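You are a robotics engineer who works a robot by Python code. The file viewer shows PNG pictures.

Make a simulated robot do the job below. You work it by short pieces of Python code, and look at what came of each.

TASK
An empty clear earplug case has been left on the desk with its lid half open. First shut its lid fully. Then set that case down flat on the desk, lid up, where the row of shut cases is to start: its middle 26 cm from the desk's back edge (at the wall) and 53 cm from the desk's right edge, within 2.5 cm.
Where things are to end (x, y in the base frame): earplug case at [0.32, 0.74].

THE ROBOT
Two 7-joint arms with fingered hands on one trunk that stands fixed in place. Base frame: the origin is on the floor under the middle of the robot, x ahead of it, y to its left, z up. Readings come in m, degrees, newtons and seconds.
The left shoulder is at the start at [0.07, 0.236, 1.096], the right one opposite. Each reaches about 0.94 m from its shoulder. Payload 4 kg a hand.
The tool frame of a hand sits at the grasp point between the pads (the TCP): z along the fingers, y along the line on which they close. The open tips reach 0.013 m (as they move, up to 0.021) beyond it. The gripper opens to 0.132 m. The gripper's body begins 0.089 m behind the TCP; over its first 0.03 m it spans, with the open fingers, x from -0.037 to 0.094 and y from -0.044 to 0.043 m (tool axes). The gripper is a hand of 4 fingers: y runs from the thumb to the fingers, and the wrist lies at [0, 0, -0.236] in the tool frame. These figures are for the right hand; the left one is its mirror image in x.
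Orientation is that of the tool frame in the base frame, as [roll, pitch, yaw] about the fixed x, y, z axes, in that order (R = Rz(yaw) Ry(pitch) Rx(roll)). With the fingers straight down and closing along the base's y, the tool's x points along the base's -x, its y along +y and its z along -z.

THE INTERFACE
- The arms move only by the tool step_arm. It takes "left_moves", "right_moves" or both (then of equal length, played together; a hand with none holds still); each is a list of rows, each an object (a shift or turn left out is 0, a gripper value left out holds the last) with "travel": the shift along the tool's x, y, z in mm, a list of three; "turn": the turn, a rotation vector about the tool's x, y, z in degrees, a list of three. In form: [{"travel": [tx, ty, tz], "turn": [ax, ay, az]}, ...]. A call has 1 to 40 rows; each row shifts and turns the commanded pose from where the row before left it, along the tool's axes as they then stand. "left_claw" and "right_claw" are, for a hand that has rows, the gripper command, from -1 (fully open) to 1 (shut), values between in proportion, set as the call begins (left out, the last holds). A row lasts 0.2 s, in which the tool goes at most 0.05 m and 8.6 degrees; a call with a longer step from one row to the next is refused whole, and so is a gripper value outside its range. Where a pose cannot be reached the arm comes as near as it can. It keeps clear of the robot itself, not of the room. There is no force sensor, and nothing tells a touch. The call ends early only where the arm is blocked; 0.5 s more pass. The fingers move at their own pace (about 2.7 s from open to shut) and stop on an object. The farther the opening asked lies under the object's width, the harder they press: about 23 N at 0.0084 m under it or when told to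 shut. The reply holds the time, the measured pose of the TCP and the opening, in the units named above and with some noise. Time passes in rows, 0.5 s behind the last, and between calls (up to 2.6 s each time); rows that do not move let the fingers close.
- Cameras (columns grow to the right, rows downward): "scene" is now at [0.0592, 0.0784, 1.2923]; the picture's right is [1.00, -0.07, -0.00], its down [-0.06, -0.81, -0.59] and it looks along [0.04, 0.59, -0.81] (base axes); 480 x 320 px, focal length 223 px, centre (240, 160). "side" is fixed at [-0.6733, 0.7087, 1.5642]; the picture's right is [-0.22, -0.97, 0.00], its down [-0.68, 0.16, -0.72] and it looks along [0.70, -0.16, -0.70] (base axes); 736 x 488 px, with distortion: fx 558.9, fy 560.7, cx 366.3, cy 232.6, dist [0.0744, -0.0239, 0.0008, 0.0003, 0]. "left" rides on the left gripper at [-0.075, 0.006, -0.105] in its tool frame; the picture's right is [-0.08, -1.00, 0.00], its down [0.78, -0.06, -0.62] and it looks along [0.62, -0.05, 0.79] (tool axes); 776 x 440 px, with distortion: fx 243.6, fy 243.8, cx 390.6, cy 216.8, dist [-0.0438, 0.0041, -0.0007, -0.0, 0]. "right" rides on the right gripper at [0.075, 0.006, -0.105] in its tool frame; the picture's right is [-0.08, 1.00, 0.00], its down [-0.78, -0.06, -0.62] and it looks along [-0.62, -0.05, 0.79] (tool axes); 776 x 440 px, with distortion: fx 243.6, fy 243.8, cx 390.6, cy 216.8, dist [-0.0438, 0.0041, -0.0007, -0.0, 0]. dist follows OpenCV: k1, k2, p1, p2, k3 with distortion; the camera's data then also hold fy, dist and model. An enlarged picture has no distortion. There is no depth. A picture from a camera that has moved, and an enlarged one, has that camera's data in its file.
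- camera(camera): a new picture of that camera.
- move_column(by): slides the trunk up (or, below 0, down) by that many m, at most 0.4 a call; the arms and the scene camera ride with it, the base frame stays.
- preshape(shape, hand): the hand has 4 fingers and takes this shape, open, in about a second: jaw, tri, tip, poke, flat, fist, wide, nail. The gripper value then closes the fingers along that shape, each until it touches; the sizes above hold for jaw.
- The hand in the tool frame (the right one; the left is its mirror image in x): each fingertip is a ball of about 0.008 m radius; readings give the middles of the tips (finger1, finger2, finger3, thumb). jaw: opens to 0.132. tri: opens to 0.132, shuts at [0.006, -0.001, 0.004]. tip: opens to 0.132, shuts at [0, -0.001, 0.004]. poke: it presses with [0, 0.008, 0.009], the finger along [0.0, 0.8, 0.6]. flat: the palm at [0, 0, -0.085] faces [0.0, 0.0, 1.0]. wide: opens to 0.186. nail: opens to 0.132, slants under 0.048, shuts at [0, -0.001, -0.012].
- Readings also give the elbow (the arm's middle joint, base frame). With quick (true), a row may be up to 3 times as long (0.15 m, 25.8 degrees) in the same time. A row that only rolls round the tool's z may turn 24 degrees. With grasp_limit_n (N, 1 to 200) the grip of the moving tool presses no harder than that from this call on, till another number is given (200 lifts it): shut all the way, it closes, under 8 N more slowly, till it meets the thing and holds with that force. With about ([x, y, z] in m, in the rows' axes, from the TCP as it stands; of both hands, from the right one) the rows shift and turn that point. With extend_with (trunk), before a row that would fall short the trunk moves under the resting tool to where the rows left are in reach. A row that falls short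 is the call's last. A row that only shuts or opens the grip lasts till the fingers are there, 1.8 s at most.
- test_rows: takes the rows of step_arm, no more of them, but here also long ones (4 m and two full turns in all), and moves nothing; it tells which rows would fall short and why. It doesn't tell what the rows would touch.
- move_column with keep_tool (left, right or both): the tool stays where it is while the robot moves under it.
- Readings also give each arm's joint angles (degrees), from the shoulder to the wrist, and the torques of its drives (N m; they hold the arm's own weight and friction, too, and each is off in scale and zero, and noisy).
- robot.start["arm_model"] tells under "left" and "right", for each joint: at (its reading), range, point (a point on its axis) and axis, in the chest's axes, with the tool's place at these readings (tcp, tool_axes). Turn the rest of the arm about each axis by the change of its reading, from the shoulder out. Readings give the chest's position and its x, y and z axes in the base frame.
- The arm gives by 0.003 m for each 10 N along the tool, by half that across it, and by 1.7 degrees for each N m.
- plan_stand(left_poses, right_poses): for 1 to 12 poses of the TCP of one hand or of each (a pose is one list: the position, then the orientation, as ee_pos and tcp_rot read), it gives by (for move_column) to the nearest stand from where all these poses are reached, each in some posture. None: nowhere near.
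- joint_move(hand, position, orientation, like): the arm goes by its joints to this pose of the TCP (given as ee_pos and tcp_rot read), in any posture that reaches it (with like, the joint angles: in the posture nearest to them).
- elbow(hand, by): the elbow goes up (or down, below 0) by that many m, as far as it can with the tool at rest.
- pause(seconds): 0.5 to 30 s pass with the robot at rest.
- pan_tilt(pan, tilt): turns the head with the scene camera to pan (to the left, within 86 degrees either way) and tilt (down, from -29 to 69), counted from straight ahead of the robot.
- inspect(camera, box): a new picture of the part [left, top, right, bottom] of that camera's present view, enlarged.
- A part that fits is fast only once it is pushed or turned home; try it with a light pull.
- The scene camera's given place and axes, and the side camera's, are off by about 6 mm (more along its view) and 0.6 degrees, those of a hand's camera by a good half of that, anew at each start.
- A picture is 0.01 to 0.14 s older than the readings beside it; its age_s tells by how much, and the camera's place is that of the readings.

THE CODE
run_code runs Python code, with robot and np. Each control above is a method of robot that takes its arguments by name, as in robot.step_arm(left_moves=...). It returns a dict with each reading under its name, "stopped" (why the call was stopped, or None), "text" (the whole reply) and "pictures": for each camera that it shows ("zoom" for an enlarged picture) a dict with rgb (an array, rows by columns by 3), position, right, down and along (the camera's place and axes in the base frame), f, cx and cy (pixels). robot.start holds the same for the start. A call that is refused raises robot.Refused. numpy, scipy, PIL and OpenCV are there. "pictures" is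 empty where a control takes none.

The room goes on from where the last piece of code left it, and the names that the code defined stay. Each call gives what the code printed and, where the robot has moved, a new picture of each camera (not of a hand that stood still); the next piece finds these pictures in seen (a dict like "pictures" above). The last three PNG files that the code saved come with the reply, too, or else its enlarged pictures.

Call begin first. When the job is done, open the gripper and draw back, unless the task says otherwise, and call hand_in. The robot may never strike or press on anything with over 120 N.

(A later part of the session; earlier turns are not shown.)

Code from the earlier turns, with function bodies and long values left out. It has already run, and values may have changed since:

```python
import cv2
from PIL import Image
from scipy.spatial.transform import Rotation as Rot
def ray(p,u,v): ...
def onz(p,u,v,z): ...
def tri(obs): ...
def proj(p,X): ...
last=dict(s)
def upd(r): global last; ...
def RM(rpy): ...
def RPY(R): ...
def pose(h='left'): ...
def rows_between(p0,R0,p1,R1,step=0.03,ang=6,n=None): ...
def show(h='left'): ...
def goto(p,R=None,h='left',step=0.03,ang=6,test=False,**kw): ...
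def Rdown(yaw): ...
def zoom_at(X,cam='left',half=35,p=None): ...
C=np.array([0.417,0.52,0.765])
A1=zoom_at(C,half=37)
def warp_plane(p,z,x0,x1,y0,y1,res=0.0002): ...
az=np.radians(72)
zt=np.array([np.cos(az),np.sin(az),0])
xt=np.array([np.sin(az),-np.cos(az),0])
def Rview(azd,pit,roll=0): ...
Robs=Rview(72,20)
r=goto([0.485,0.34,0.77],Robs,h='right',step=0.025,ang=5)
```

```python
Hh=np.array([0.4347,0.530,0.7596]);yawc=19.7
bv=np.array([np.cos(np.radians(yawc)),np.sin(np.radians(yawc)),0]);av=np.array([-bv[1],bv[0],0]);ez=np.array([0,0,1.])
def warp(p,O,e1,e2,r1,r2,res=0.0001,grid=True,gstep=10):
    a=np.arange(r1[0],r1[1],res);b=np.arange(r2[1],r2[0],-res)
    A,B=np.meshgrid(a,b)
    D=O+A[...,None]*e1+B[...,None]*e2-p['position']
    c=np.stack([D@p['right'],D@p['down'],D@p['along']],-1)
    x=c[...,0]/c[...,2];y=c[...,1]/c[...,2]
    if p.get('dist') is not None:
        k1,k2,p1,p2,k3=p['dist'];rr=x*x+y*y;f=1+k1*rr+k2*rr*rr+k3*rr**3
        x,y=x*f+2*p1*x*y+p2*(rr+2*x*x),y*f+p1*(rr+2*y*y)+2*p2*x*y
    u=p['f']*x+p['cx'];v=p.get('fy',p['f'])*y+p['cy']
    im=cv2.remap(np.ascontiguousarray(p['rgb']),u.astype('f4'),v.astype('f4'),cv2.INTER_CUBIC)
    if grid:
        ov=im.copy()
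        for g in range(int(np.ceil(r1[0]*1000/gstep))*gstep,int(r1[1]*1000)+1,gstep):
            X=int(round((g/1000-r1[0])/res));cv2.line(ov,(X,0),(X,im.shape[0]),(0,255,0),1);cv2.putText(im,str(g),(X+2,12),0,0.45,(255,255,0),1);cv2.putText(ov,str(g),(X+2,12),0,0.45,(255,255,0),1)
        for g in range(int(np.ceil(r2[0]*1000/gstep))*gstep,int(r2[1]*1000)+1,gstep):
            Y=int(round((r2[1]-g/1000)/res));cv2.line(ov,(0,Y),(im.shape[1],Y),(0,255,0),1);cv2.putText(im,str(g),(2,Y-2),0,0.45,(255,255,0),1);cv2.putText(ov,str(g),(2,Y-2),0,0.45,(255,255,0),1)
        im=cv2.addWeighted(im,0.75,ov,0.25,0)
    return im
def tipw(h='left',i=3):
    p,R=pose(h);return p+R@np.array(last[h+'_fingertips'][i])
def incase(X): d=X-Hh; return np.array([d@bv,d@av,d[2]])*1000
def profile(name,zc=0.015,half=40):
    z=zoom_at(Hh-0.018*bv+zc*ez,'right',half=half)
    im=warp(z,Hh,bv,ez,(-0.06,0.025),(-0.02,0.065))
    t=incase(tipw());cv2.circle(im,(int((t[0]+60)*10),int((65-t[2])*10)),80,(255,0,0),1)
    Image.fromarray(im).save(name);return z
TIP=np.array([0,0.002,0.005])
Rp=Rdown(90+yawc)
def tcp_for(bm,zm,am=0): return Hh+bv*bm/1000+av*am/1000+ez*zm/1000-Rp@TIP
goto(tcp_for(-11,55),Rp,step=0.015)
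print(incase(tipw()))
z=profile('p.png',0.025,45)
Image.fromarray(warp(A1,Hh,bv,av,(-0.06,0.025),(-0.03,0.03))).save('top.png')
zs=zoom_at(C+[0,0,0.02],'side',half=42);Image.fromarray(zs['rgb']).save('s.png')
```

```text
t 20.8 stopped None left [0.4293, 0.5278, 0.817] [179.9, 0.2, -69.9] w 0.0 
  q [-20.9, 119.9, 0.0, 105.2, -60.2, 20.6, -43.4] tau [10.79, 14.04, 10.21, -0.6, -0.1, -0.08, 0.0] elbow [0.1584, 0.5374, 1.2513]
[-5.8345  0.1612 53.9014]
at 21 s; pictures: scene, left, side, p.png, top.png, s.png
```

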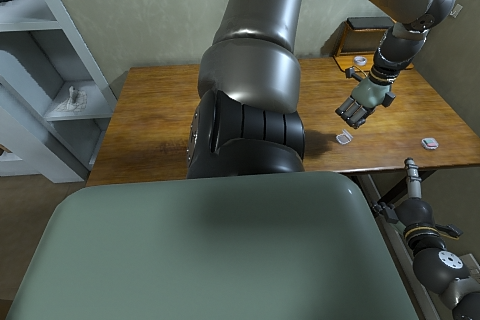

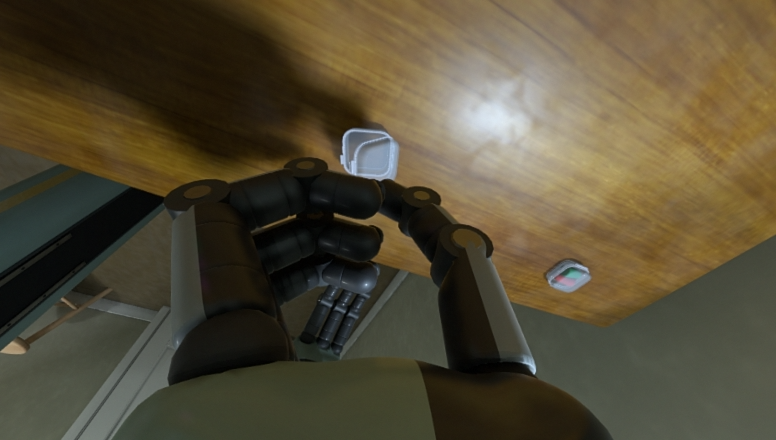

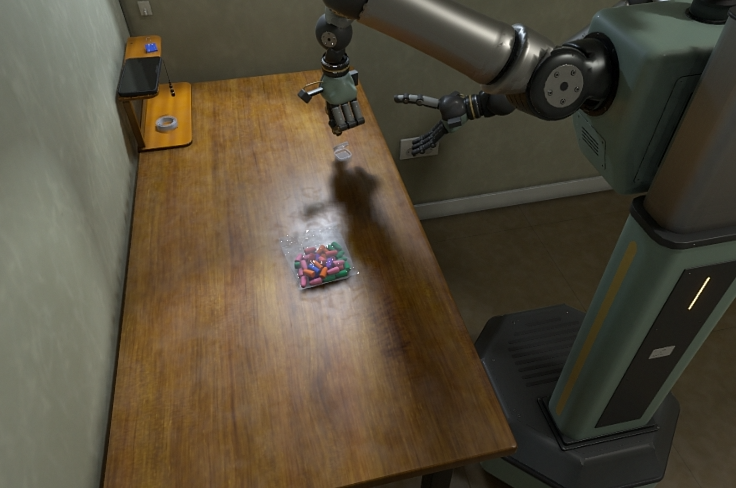

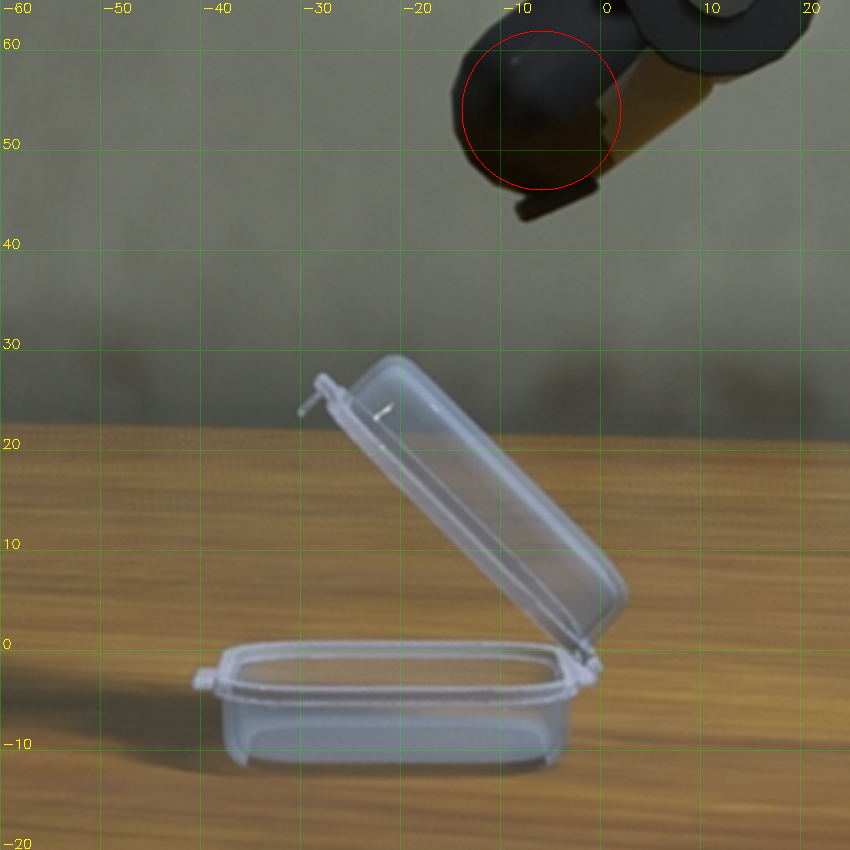

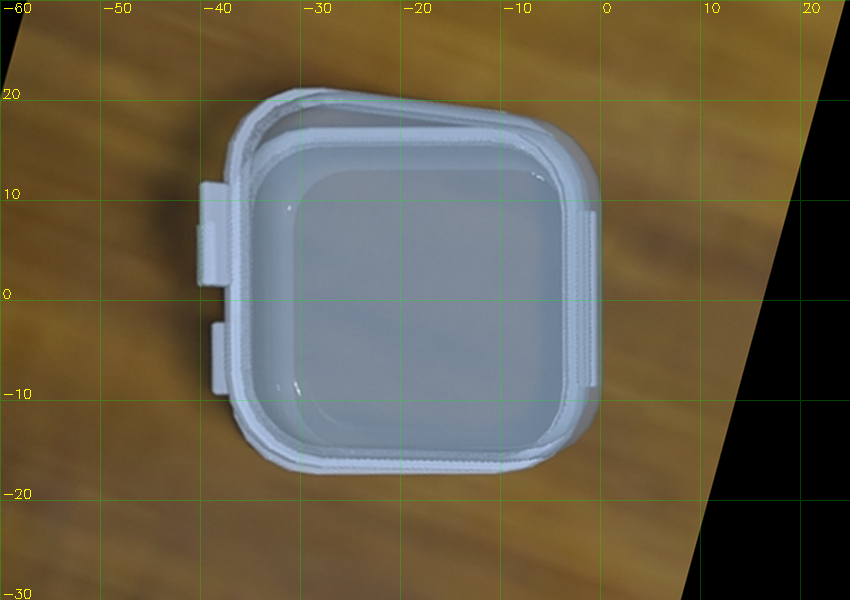

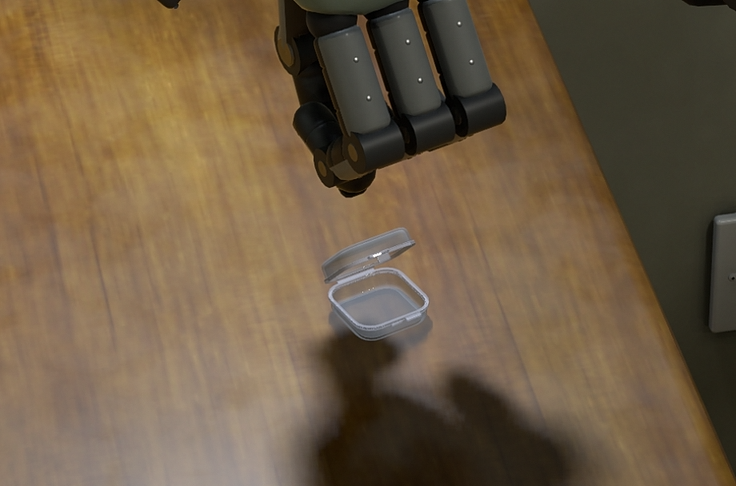

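```python
def nudge(d,h='left',n=None,step=0.004,**kw):
    p0,R0=pose(h)
    rows=rows_between(p0,R0,p0+np.array(d,float),R0,step,6,n)
    return upd(robot.step_arm(**{h+'_moves':rows},**kw))
def cv(b,a,z): return (bv*b+av*a+ez*z)/1000
def tip_to(b,z,a=0,step=0.004):
    t=incase(tipw()); r=nudge(cv(b-t[0],a-t[1],z-t[2]),step=step)
    print('tip',incase(tipw()),r['stopped'],last['left_joint torques']); return r
tip_to(-14,44);tip_to(-14,38.5)
z=profile('p.png',0.018,40)
```

```text
tip [-15.2693   0.2123  45.298 ] None [10.44, 14.81, 10.61, -0.45, 0.01, -0.05, 0.01]
tip [-13.9443   0.0565  38.098 ] None [10.0, 15.0, 10.89, -0.66, 0.09, -0.07, -0.03]
at 23 s; pictures: scene, left, side, p.png
```

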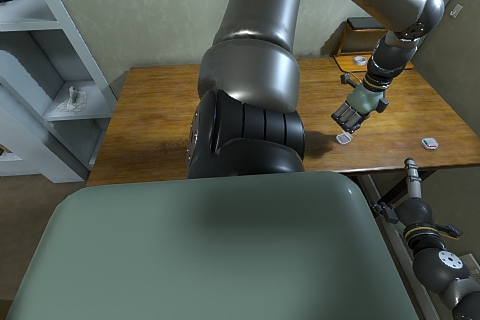

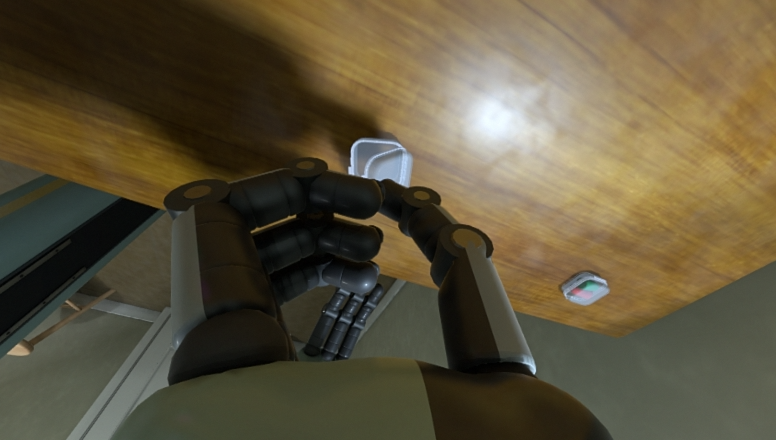

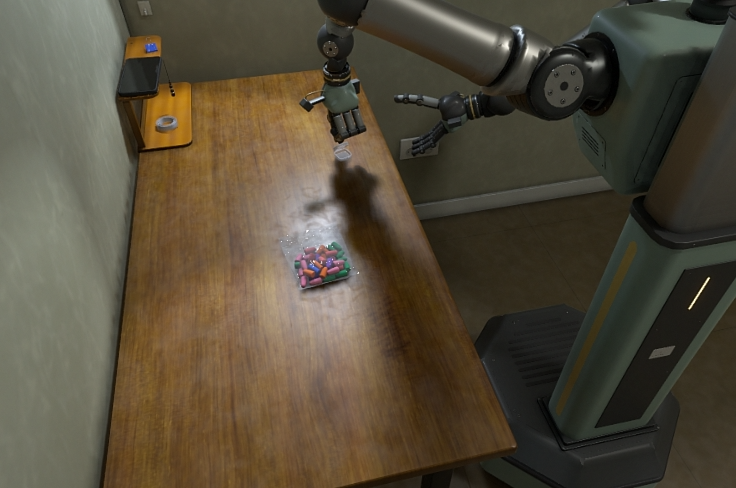

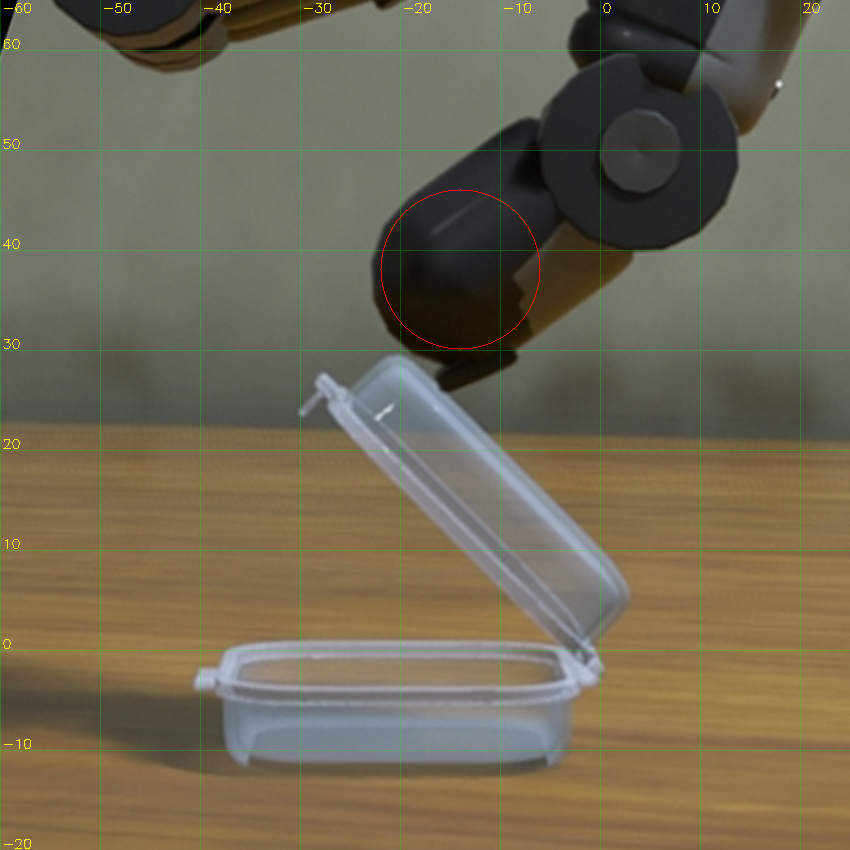

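```python
tip_to(-14,35,step=0.0015);tip_to(-18.5,30.5,step=0.0015)
z=profile('p.png',0.018,40)
```

```text
tip [-12.5973   2.0258  36.4986] None [9.99, 13.77, 10.63, -0.81, 0.05, -0.02, 0.01]
tip [-19.3108  -1.8213  27.3983] None [10.59, 14.03, 10.16, -0.75, 0.04, -0.04, -0.04]
at 25 s; pictures: scene, left, side, p.png
```

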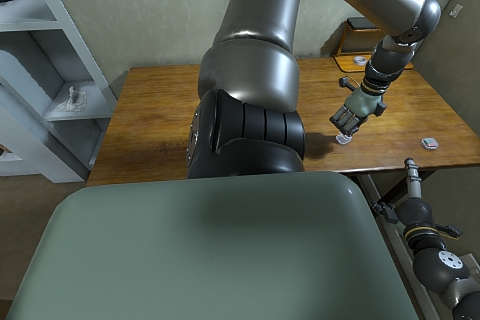

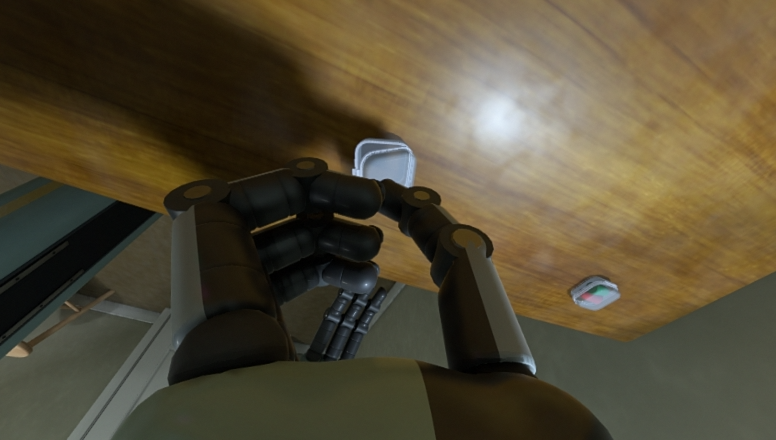

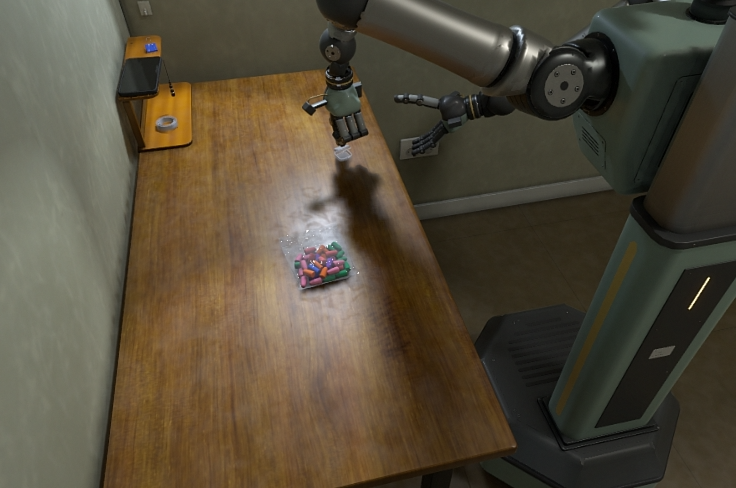

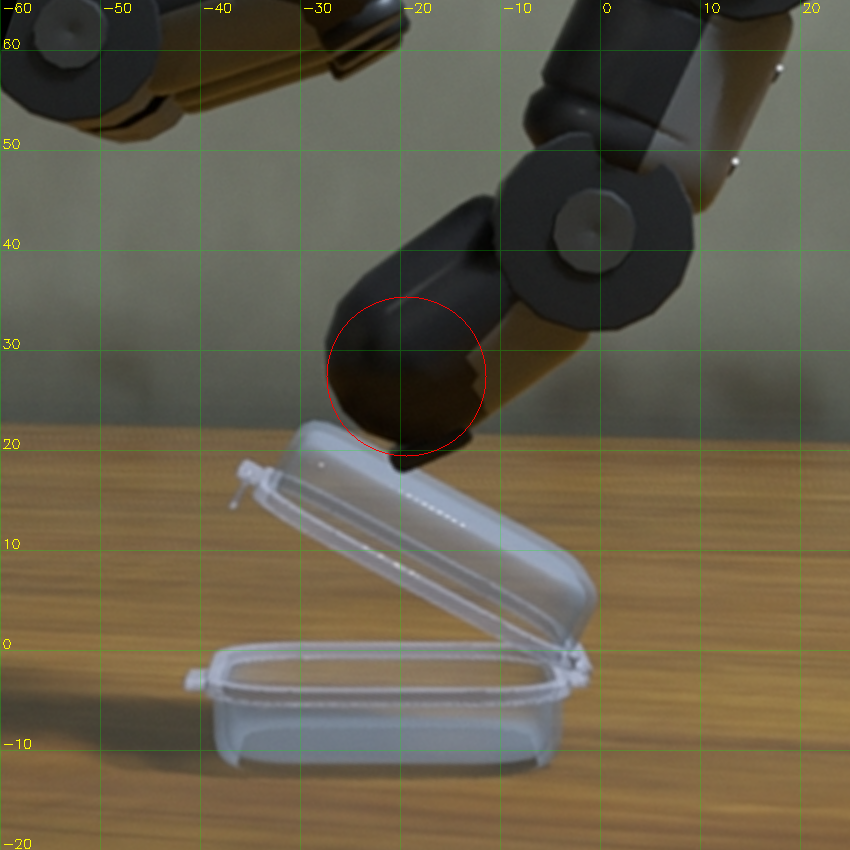

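```python
nudge(cv(-4.2,0.5,-4.8),n=4);nudge(cv(-2.3,0,-3.7),n=3);print(incase(tipw()),last['left_joint torques'],last['left_fingertips'])
z=profile('p.png',0.012,37)
```

```text
[-24.4024  -0.6258  20.6995] [11.01, 14.01, 9.83, -0.7, 0.05, -0.07, -0.04] [[-0.0231, 0.0113, -0.0334], [0.0006, 0.0113, -0.0332], [0.0225, 0.0108, -0.0328], [-0.0011, 0.0004, 0.0047]]
at 27 s; pictures: scene, left, side, p.png
```

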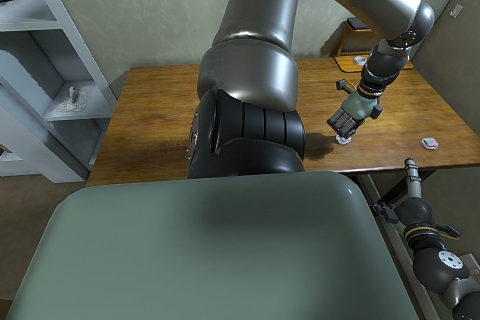

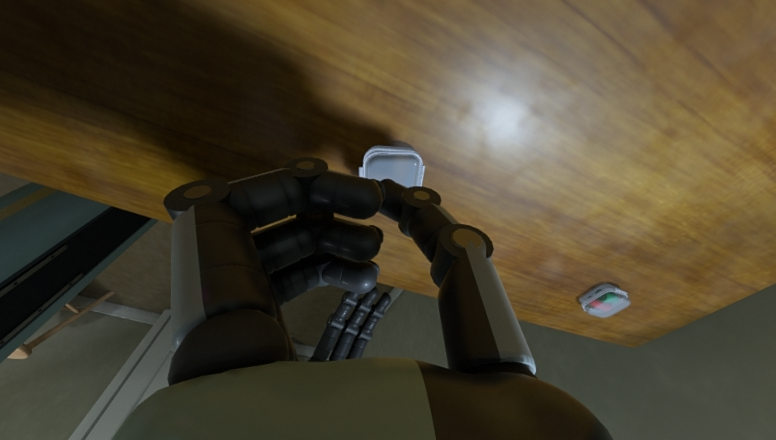

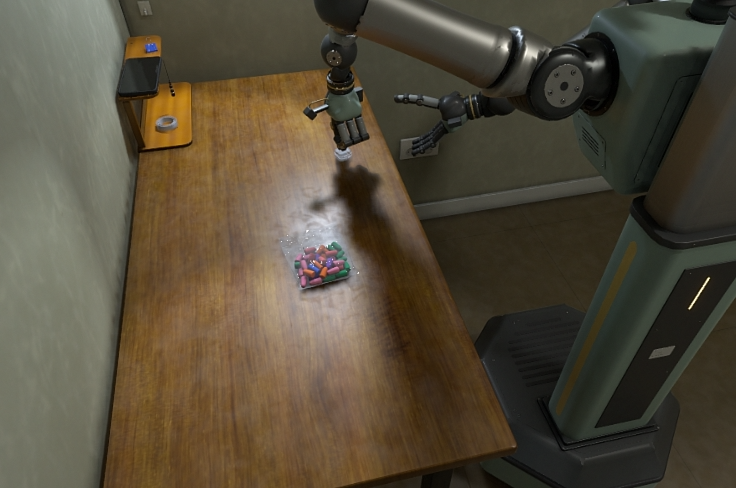

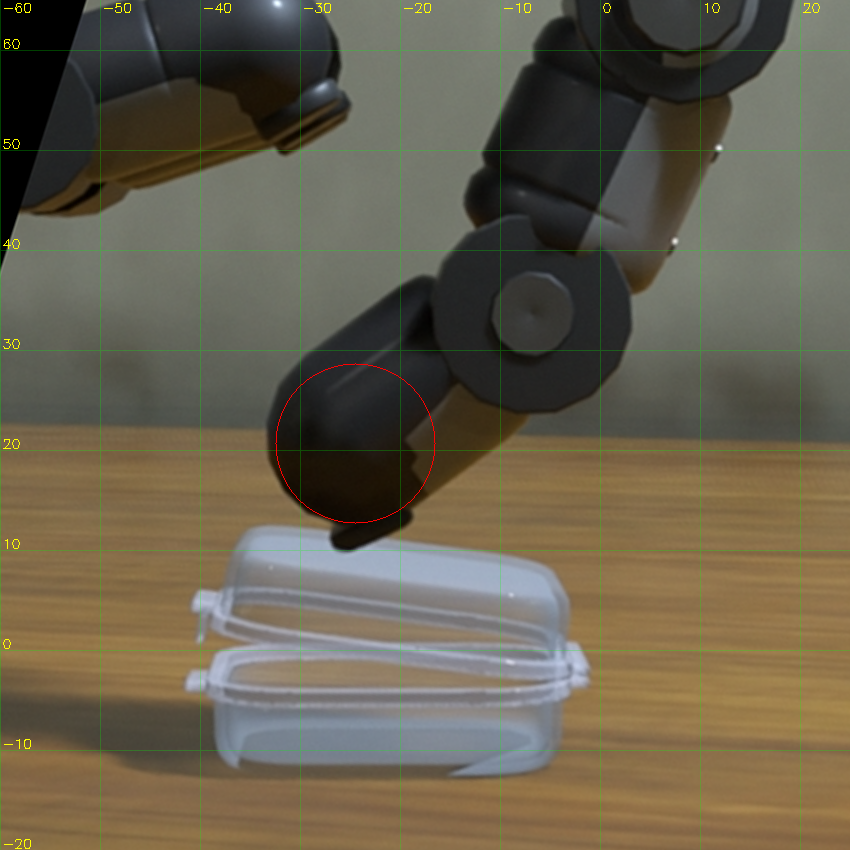

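```python
nudge(cv(-1.5,0,-4),n=4);print(incase(tipw()),last['left_joint torques'],last['left_fingertips'])
z=profile('p.png',0.012,37)
```

```text
[-27.8627  -2.591   18.6023] [10.1, 14.53, 9.36, -0.94, -0.16, 0.09, -0.08] [[-0.0231, 0.0113, -0.0334], [0.0006, 0.0113, -0.0332], [0.0225, 0.0108, -0.0328], [0.0003, 0.0007, 0.0032]]
at 29 s; pictures: scene, left, side, p.png
```

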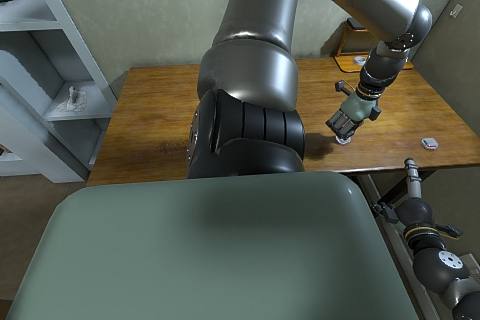

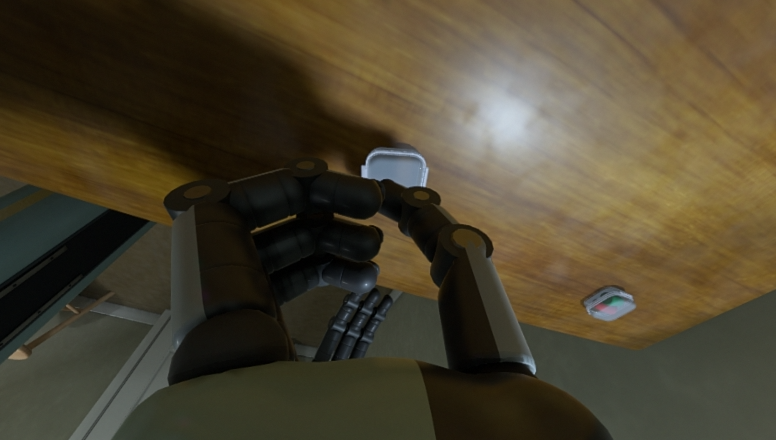

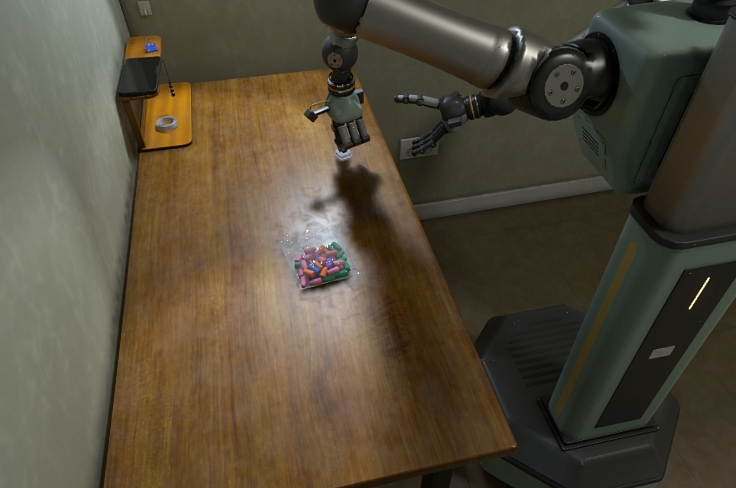

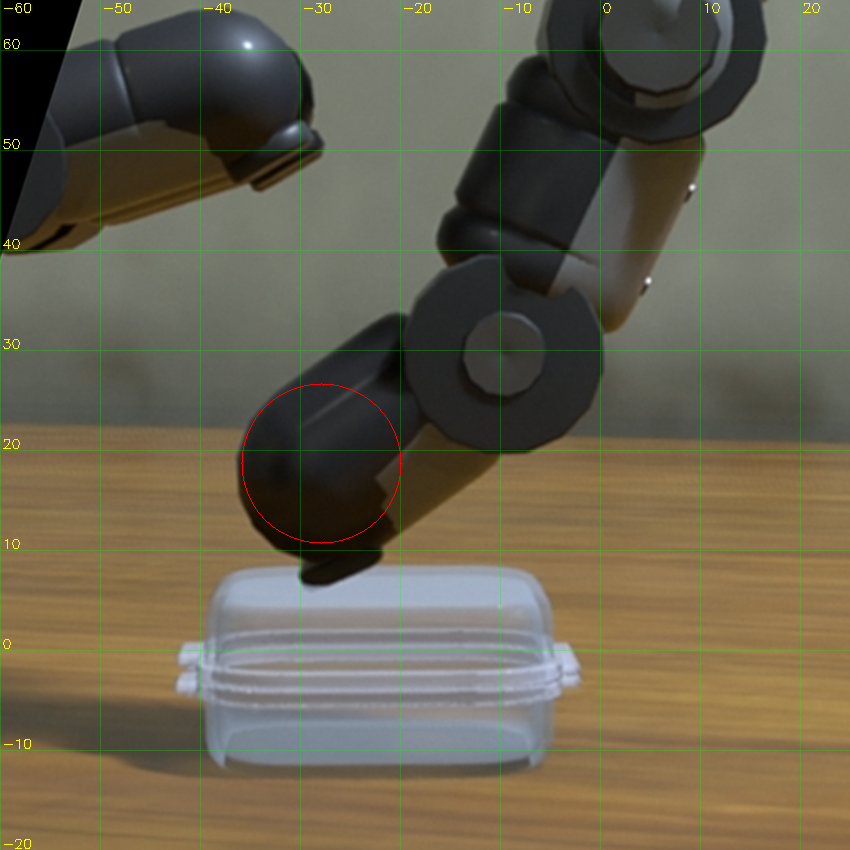

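```python
def seam(z=None):
    if z is None: z=zoom_at(Hh-0.02*bv,'right',half=37)
    return warp(z,Hh,bv,ez,(-0.048,0.004),(-0.014,0.012),res=0.00005,gstep=5)
S0=seam(z)
nudge(cv(0,0,-2),n=3);print(incase(tipw()),last['left_ee_pos'],last['left_joint torques'],last['left_fingertips'])
z=profile('p.png',0.012,37);S1=seam(z)
Image.fromarray(np.vstack([S0,S1])).save('seam.png')
```

```text
[-28.3474  -3.0492  18.4018] [0.4096, 0.5181, 0.7812] [8.22, 13.59, 8.94, -0.52, 0.12, 0.22, -0.04] [[-0.0231, 0.0113, -0.0334], [0.0006, 0.0113, -0.0332], [0.0225, 0.0108, -0.0328], [0.0003, 0.0007, 0.0032]]
at 31 s; pictures: scene, side, p.png, seam.png
```

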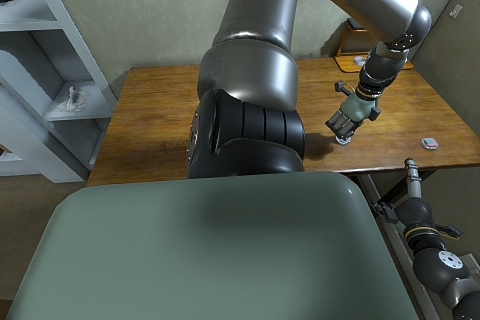

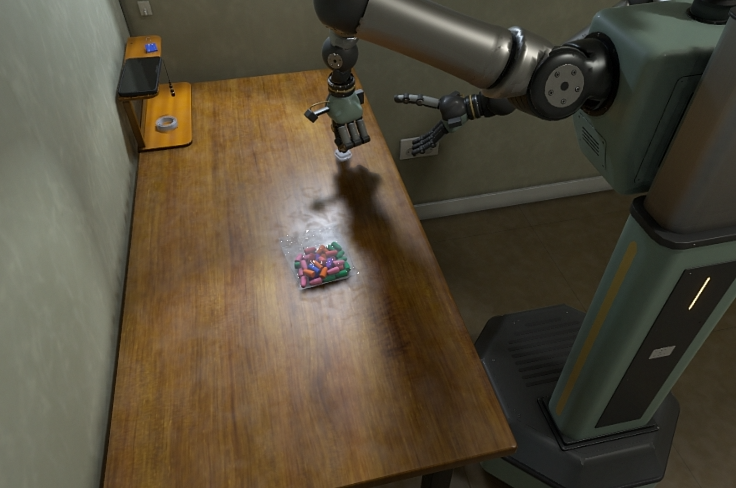

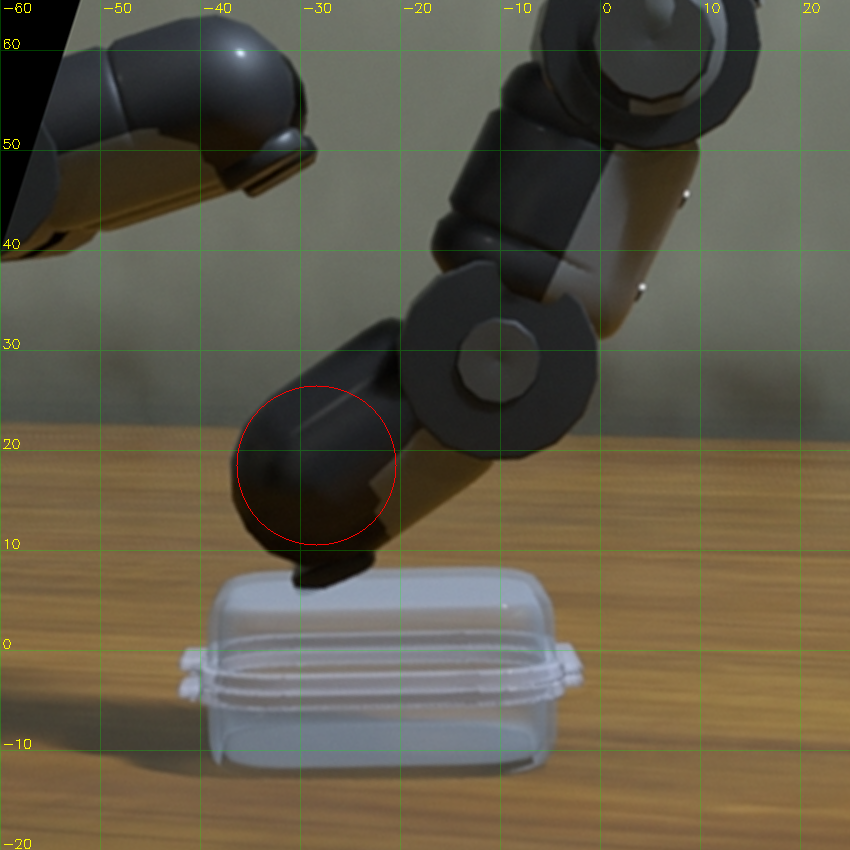

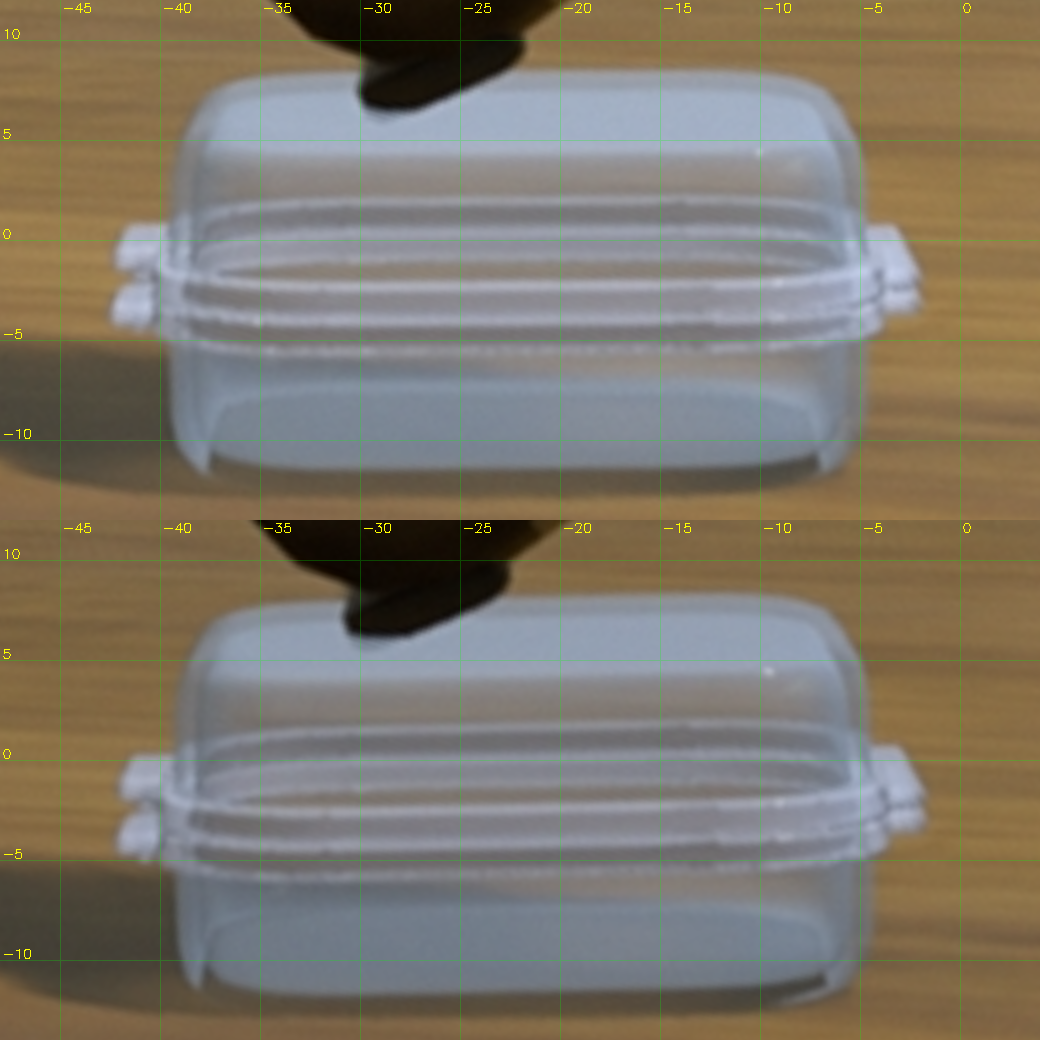

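```python
nudge(cv(0,0,8),n=4);nudge(cv(0,0,45),n=4);print(incase(tipw()),last['left_ee_pos'],last['left_joint torques'])
upd(robot.pause(seconds=1.5))
S2=seam()
Image.fromarray(np.vstack([S0,S2])).save('seam.png')
zs=zoom_at(C,'side',half=30);Image.fromarray(zs['rgb']).save('s.png')
zs=zoom_at(np.array([0.6673,0.478,0.76]),'side',half=30);Image.fromarray(zs['rgb']).save('s2.png')
```

```text
[-27.2416  -1.0034  67.3965] [0.4083, 0.5197, 0.8313] [9.22, 15.15, 10.72, -1.3, 0.05, 0.09, -0.06]
at 35 s; pictures: scene, left, side, seam.png, s.png, s2.png
```

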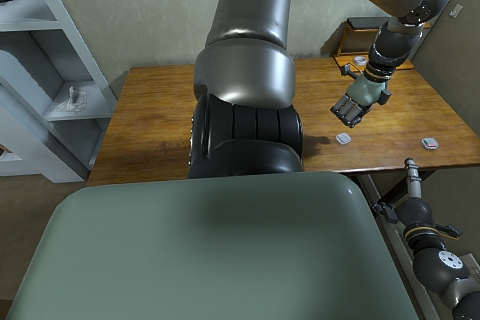

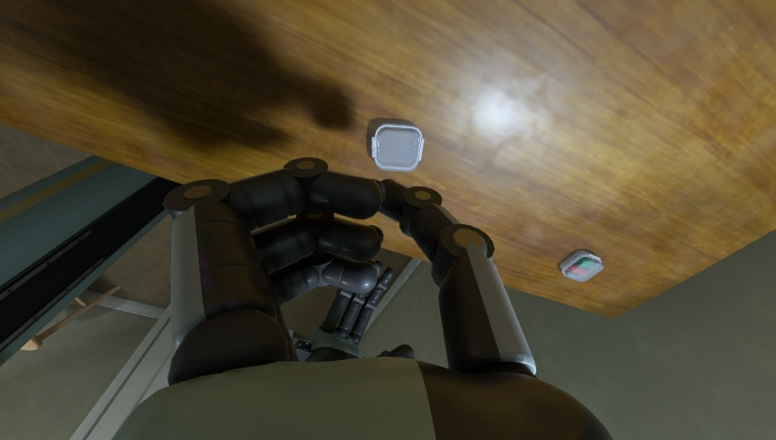

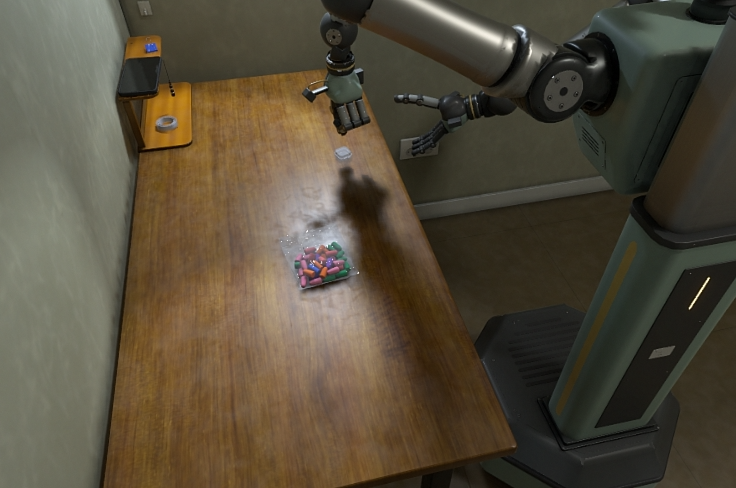

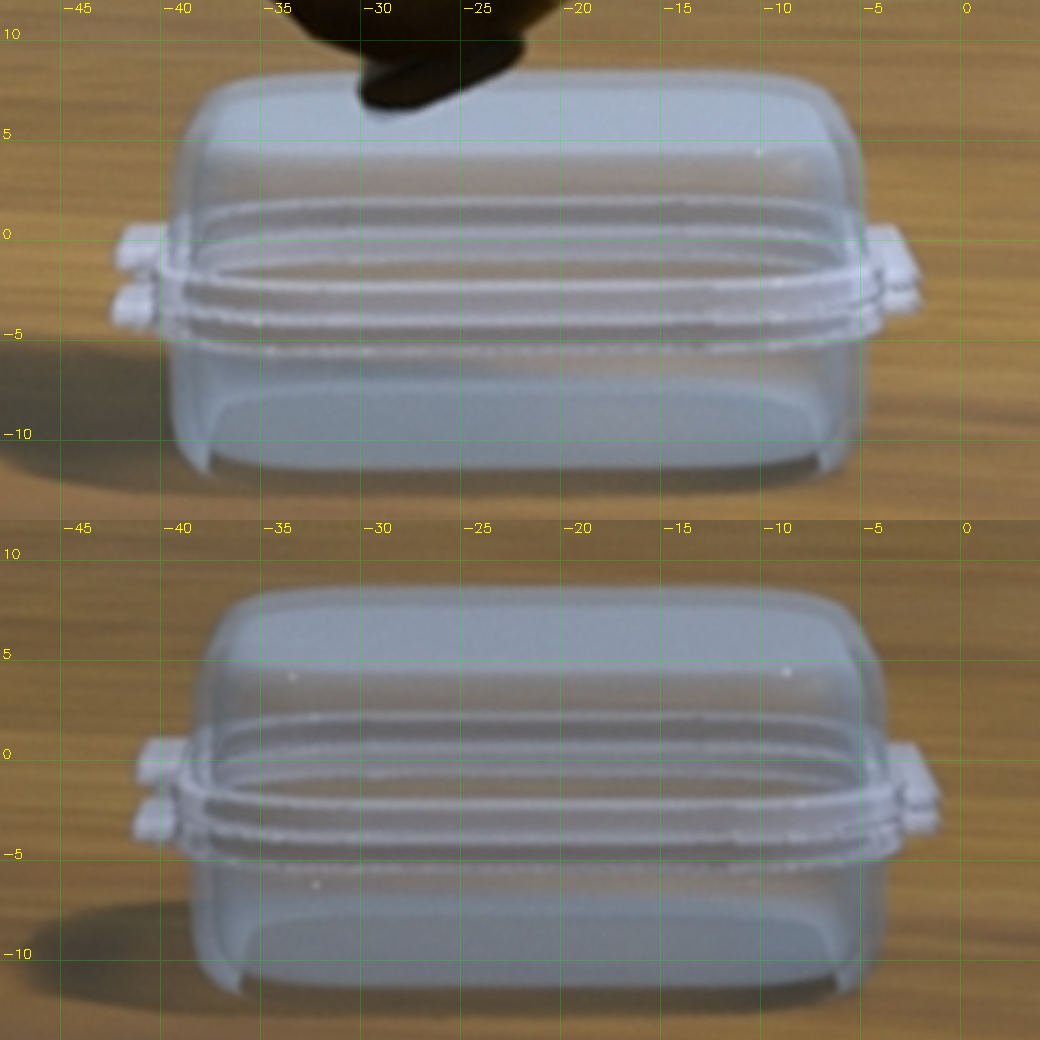

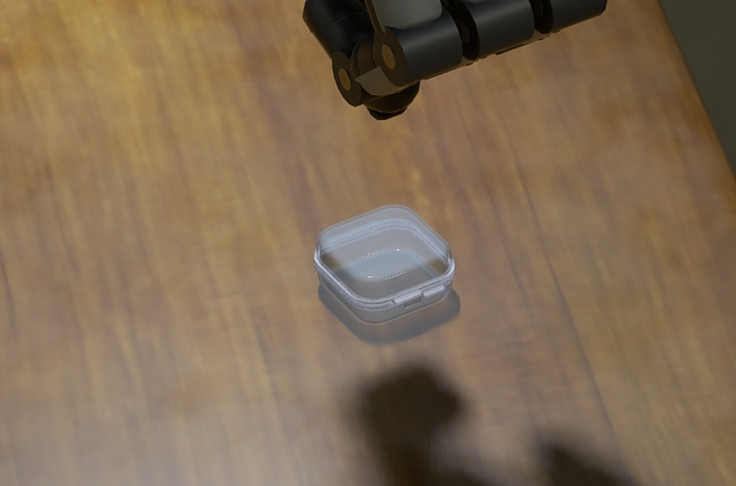

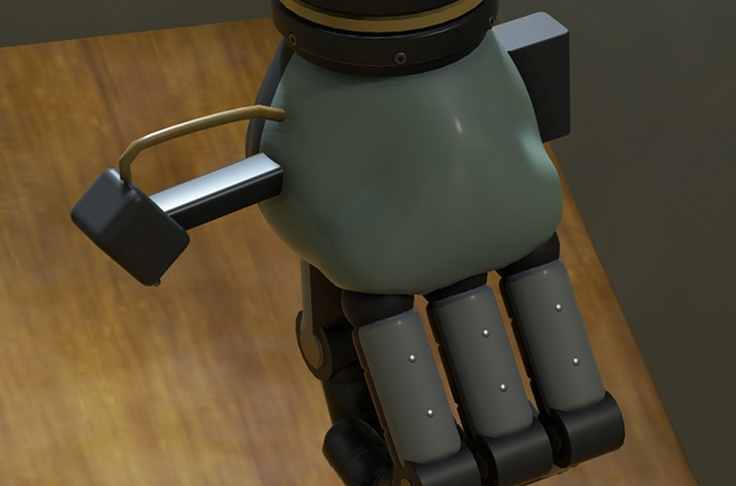

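```python
Rg=Rdown(yawc)
goto([0.415,0.523,0.87],Rg,ang=8)
r=upd(robot.preshape(shape='tri',hand='left'));print(last['left_gripper_width'],last['left_fingertips'])
def claw(c,n=1,**kw):
    r=upd(robot.step_arm(left_moves=[{'travel':[0,0,0]}]*n,left_claw=c,**kw));print(c,last['left_gripper_width'],last['left_fingertips'],r['stopped']);return r
G0=zoom_at(C,half=45)
for c in(0.1,0.3,0.48): claw(c,3)
```

```text
t 37.5 stopped None left [0.4149, 0.5221, 0.8713] [-180.0, -0.1, -160.2] w 0.0 
  q [-11.8, 132.3, -11.8, 109.8, -50.4, 30.0, -129.3] tau [10.75, 14.08, 8.79, -1.89, -0.1, 0.05, -0.02] elbow [0.1453, 0.4978, 1.3153]
0.1317 [[-0.023, 0.0716, 0.0054], [-0.0001, 0.0719, 0.0059], [0.0231, 0.0992, -0.0098], [0.0002, -0.0691, 0.0065]]
0.1 0.0591 [[-0.0228, 0.0376, 0.0048], [-0.0006, 0.0368, 0.0056], [0.0229, 0.1017, -0.011], [-0.0005, -0.0392, 0.0031]] None
0.3 0.0441 [[-0.0223, 0.0304, 0.005], [0.0001, 0.0308, 0.0059], [0.0235, 0.1022, -0.0121], [0.0001, -0.0318, 0.0043]] None
0.48 0.0352 [[-0.0232, 0.0256, 0.005], [-0.0008, 0.0255, 0.0051], [0.0232, 0.1005, -0.0094], [-0.0007, -0.0268, 0.003]] None
at 44 s; pictures: scene, left, side, 082_zoom.png
```

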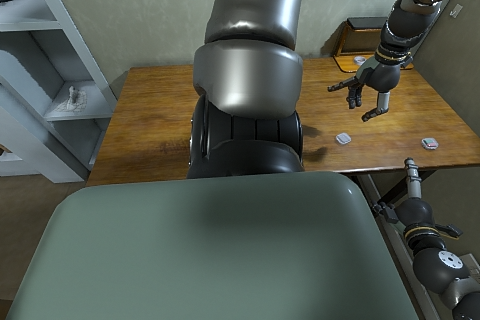

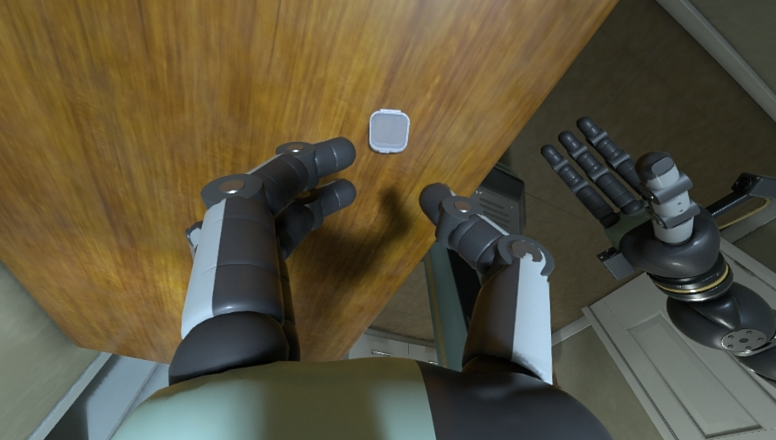

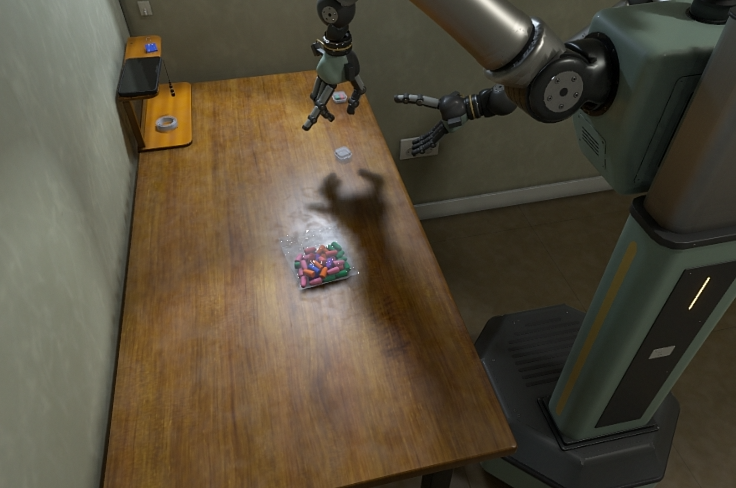

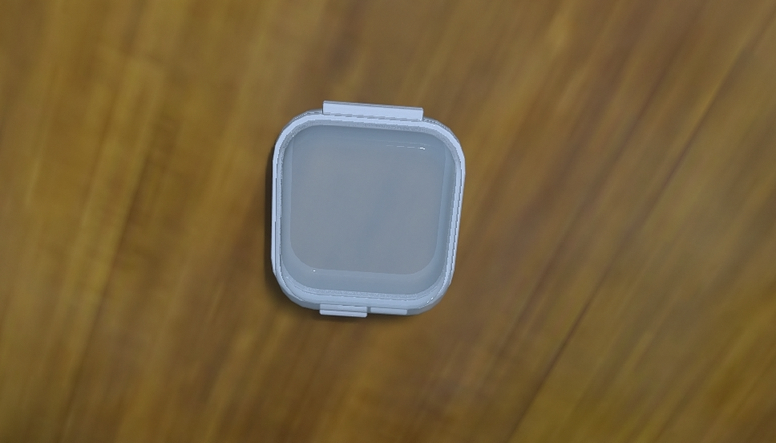

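```python
Image.fromarray(warp(G0,Hh,bv,av,(-0.06,0.025),(-0.03,0.03),gstep=5)).save('top.png')
r=upd(robot.preshape(shape='tip',hand='left'));print(last['left_gripper_width'],last['left_fingertips'])
claw(0.22,6)
Cc=Hh-0.0198*bv
goto([Cc[0],Cc[1],0.79],Rg,step=0.012)
print(incase(tipw(i=1)),incase(tipw(i=3)))
z=profile('p.png',0.012,37)
zs=zoom_at(C+[0,0,0.01],'side',half=42);Image.fromarray(zs['rgb']).save('s.png')
```

```text
0.1233 [[-0.0231, 0.0985, -0.0092], [0.0, 0.072, 0.0046], [0.0236, 0.0996, -0.0088], [-0.0003, -0.0708, 0.0053]]
0.22 0.0514 [[-0.0226, 0.1014, -0.0105], [-0.0006, 0.0335, 0.0041], [0.023, 0.1004, -0.0094], [-0.0002, -0.0364, 0.0037]] None
t 49.7 stopped None left [0.4177, 0.5235, 0.7897] [-179.7, 0.2, -160.5] w 0.0514 
  q [-22.1, 126.6, -10.5, 108.8, -44.8, 20.8, -128.8] tau [11.25, 13.47, 8.47, -1.08, 0.04, -0.16, -0.04] elbow [0.1758, 0.5207, 1.2749]
[-17.4643  33.0868  25.8268] [-18.111  -36.8083  26.5914]
at 50 s; pictures: scene, left, side, top.png, p.png, s.png
```

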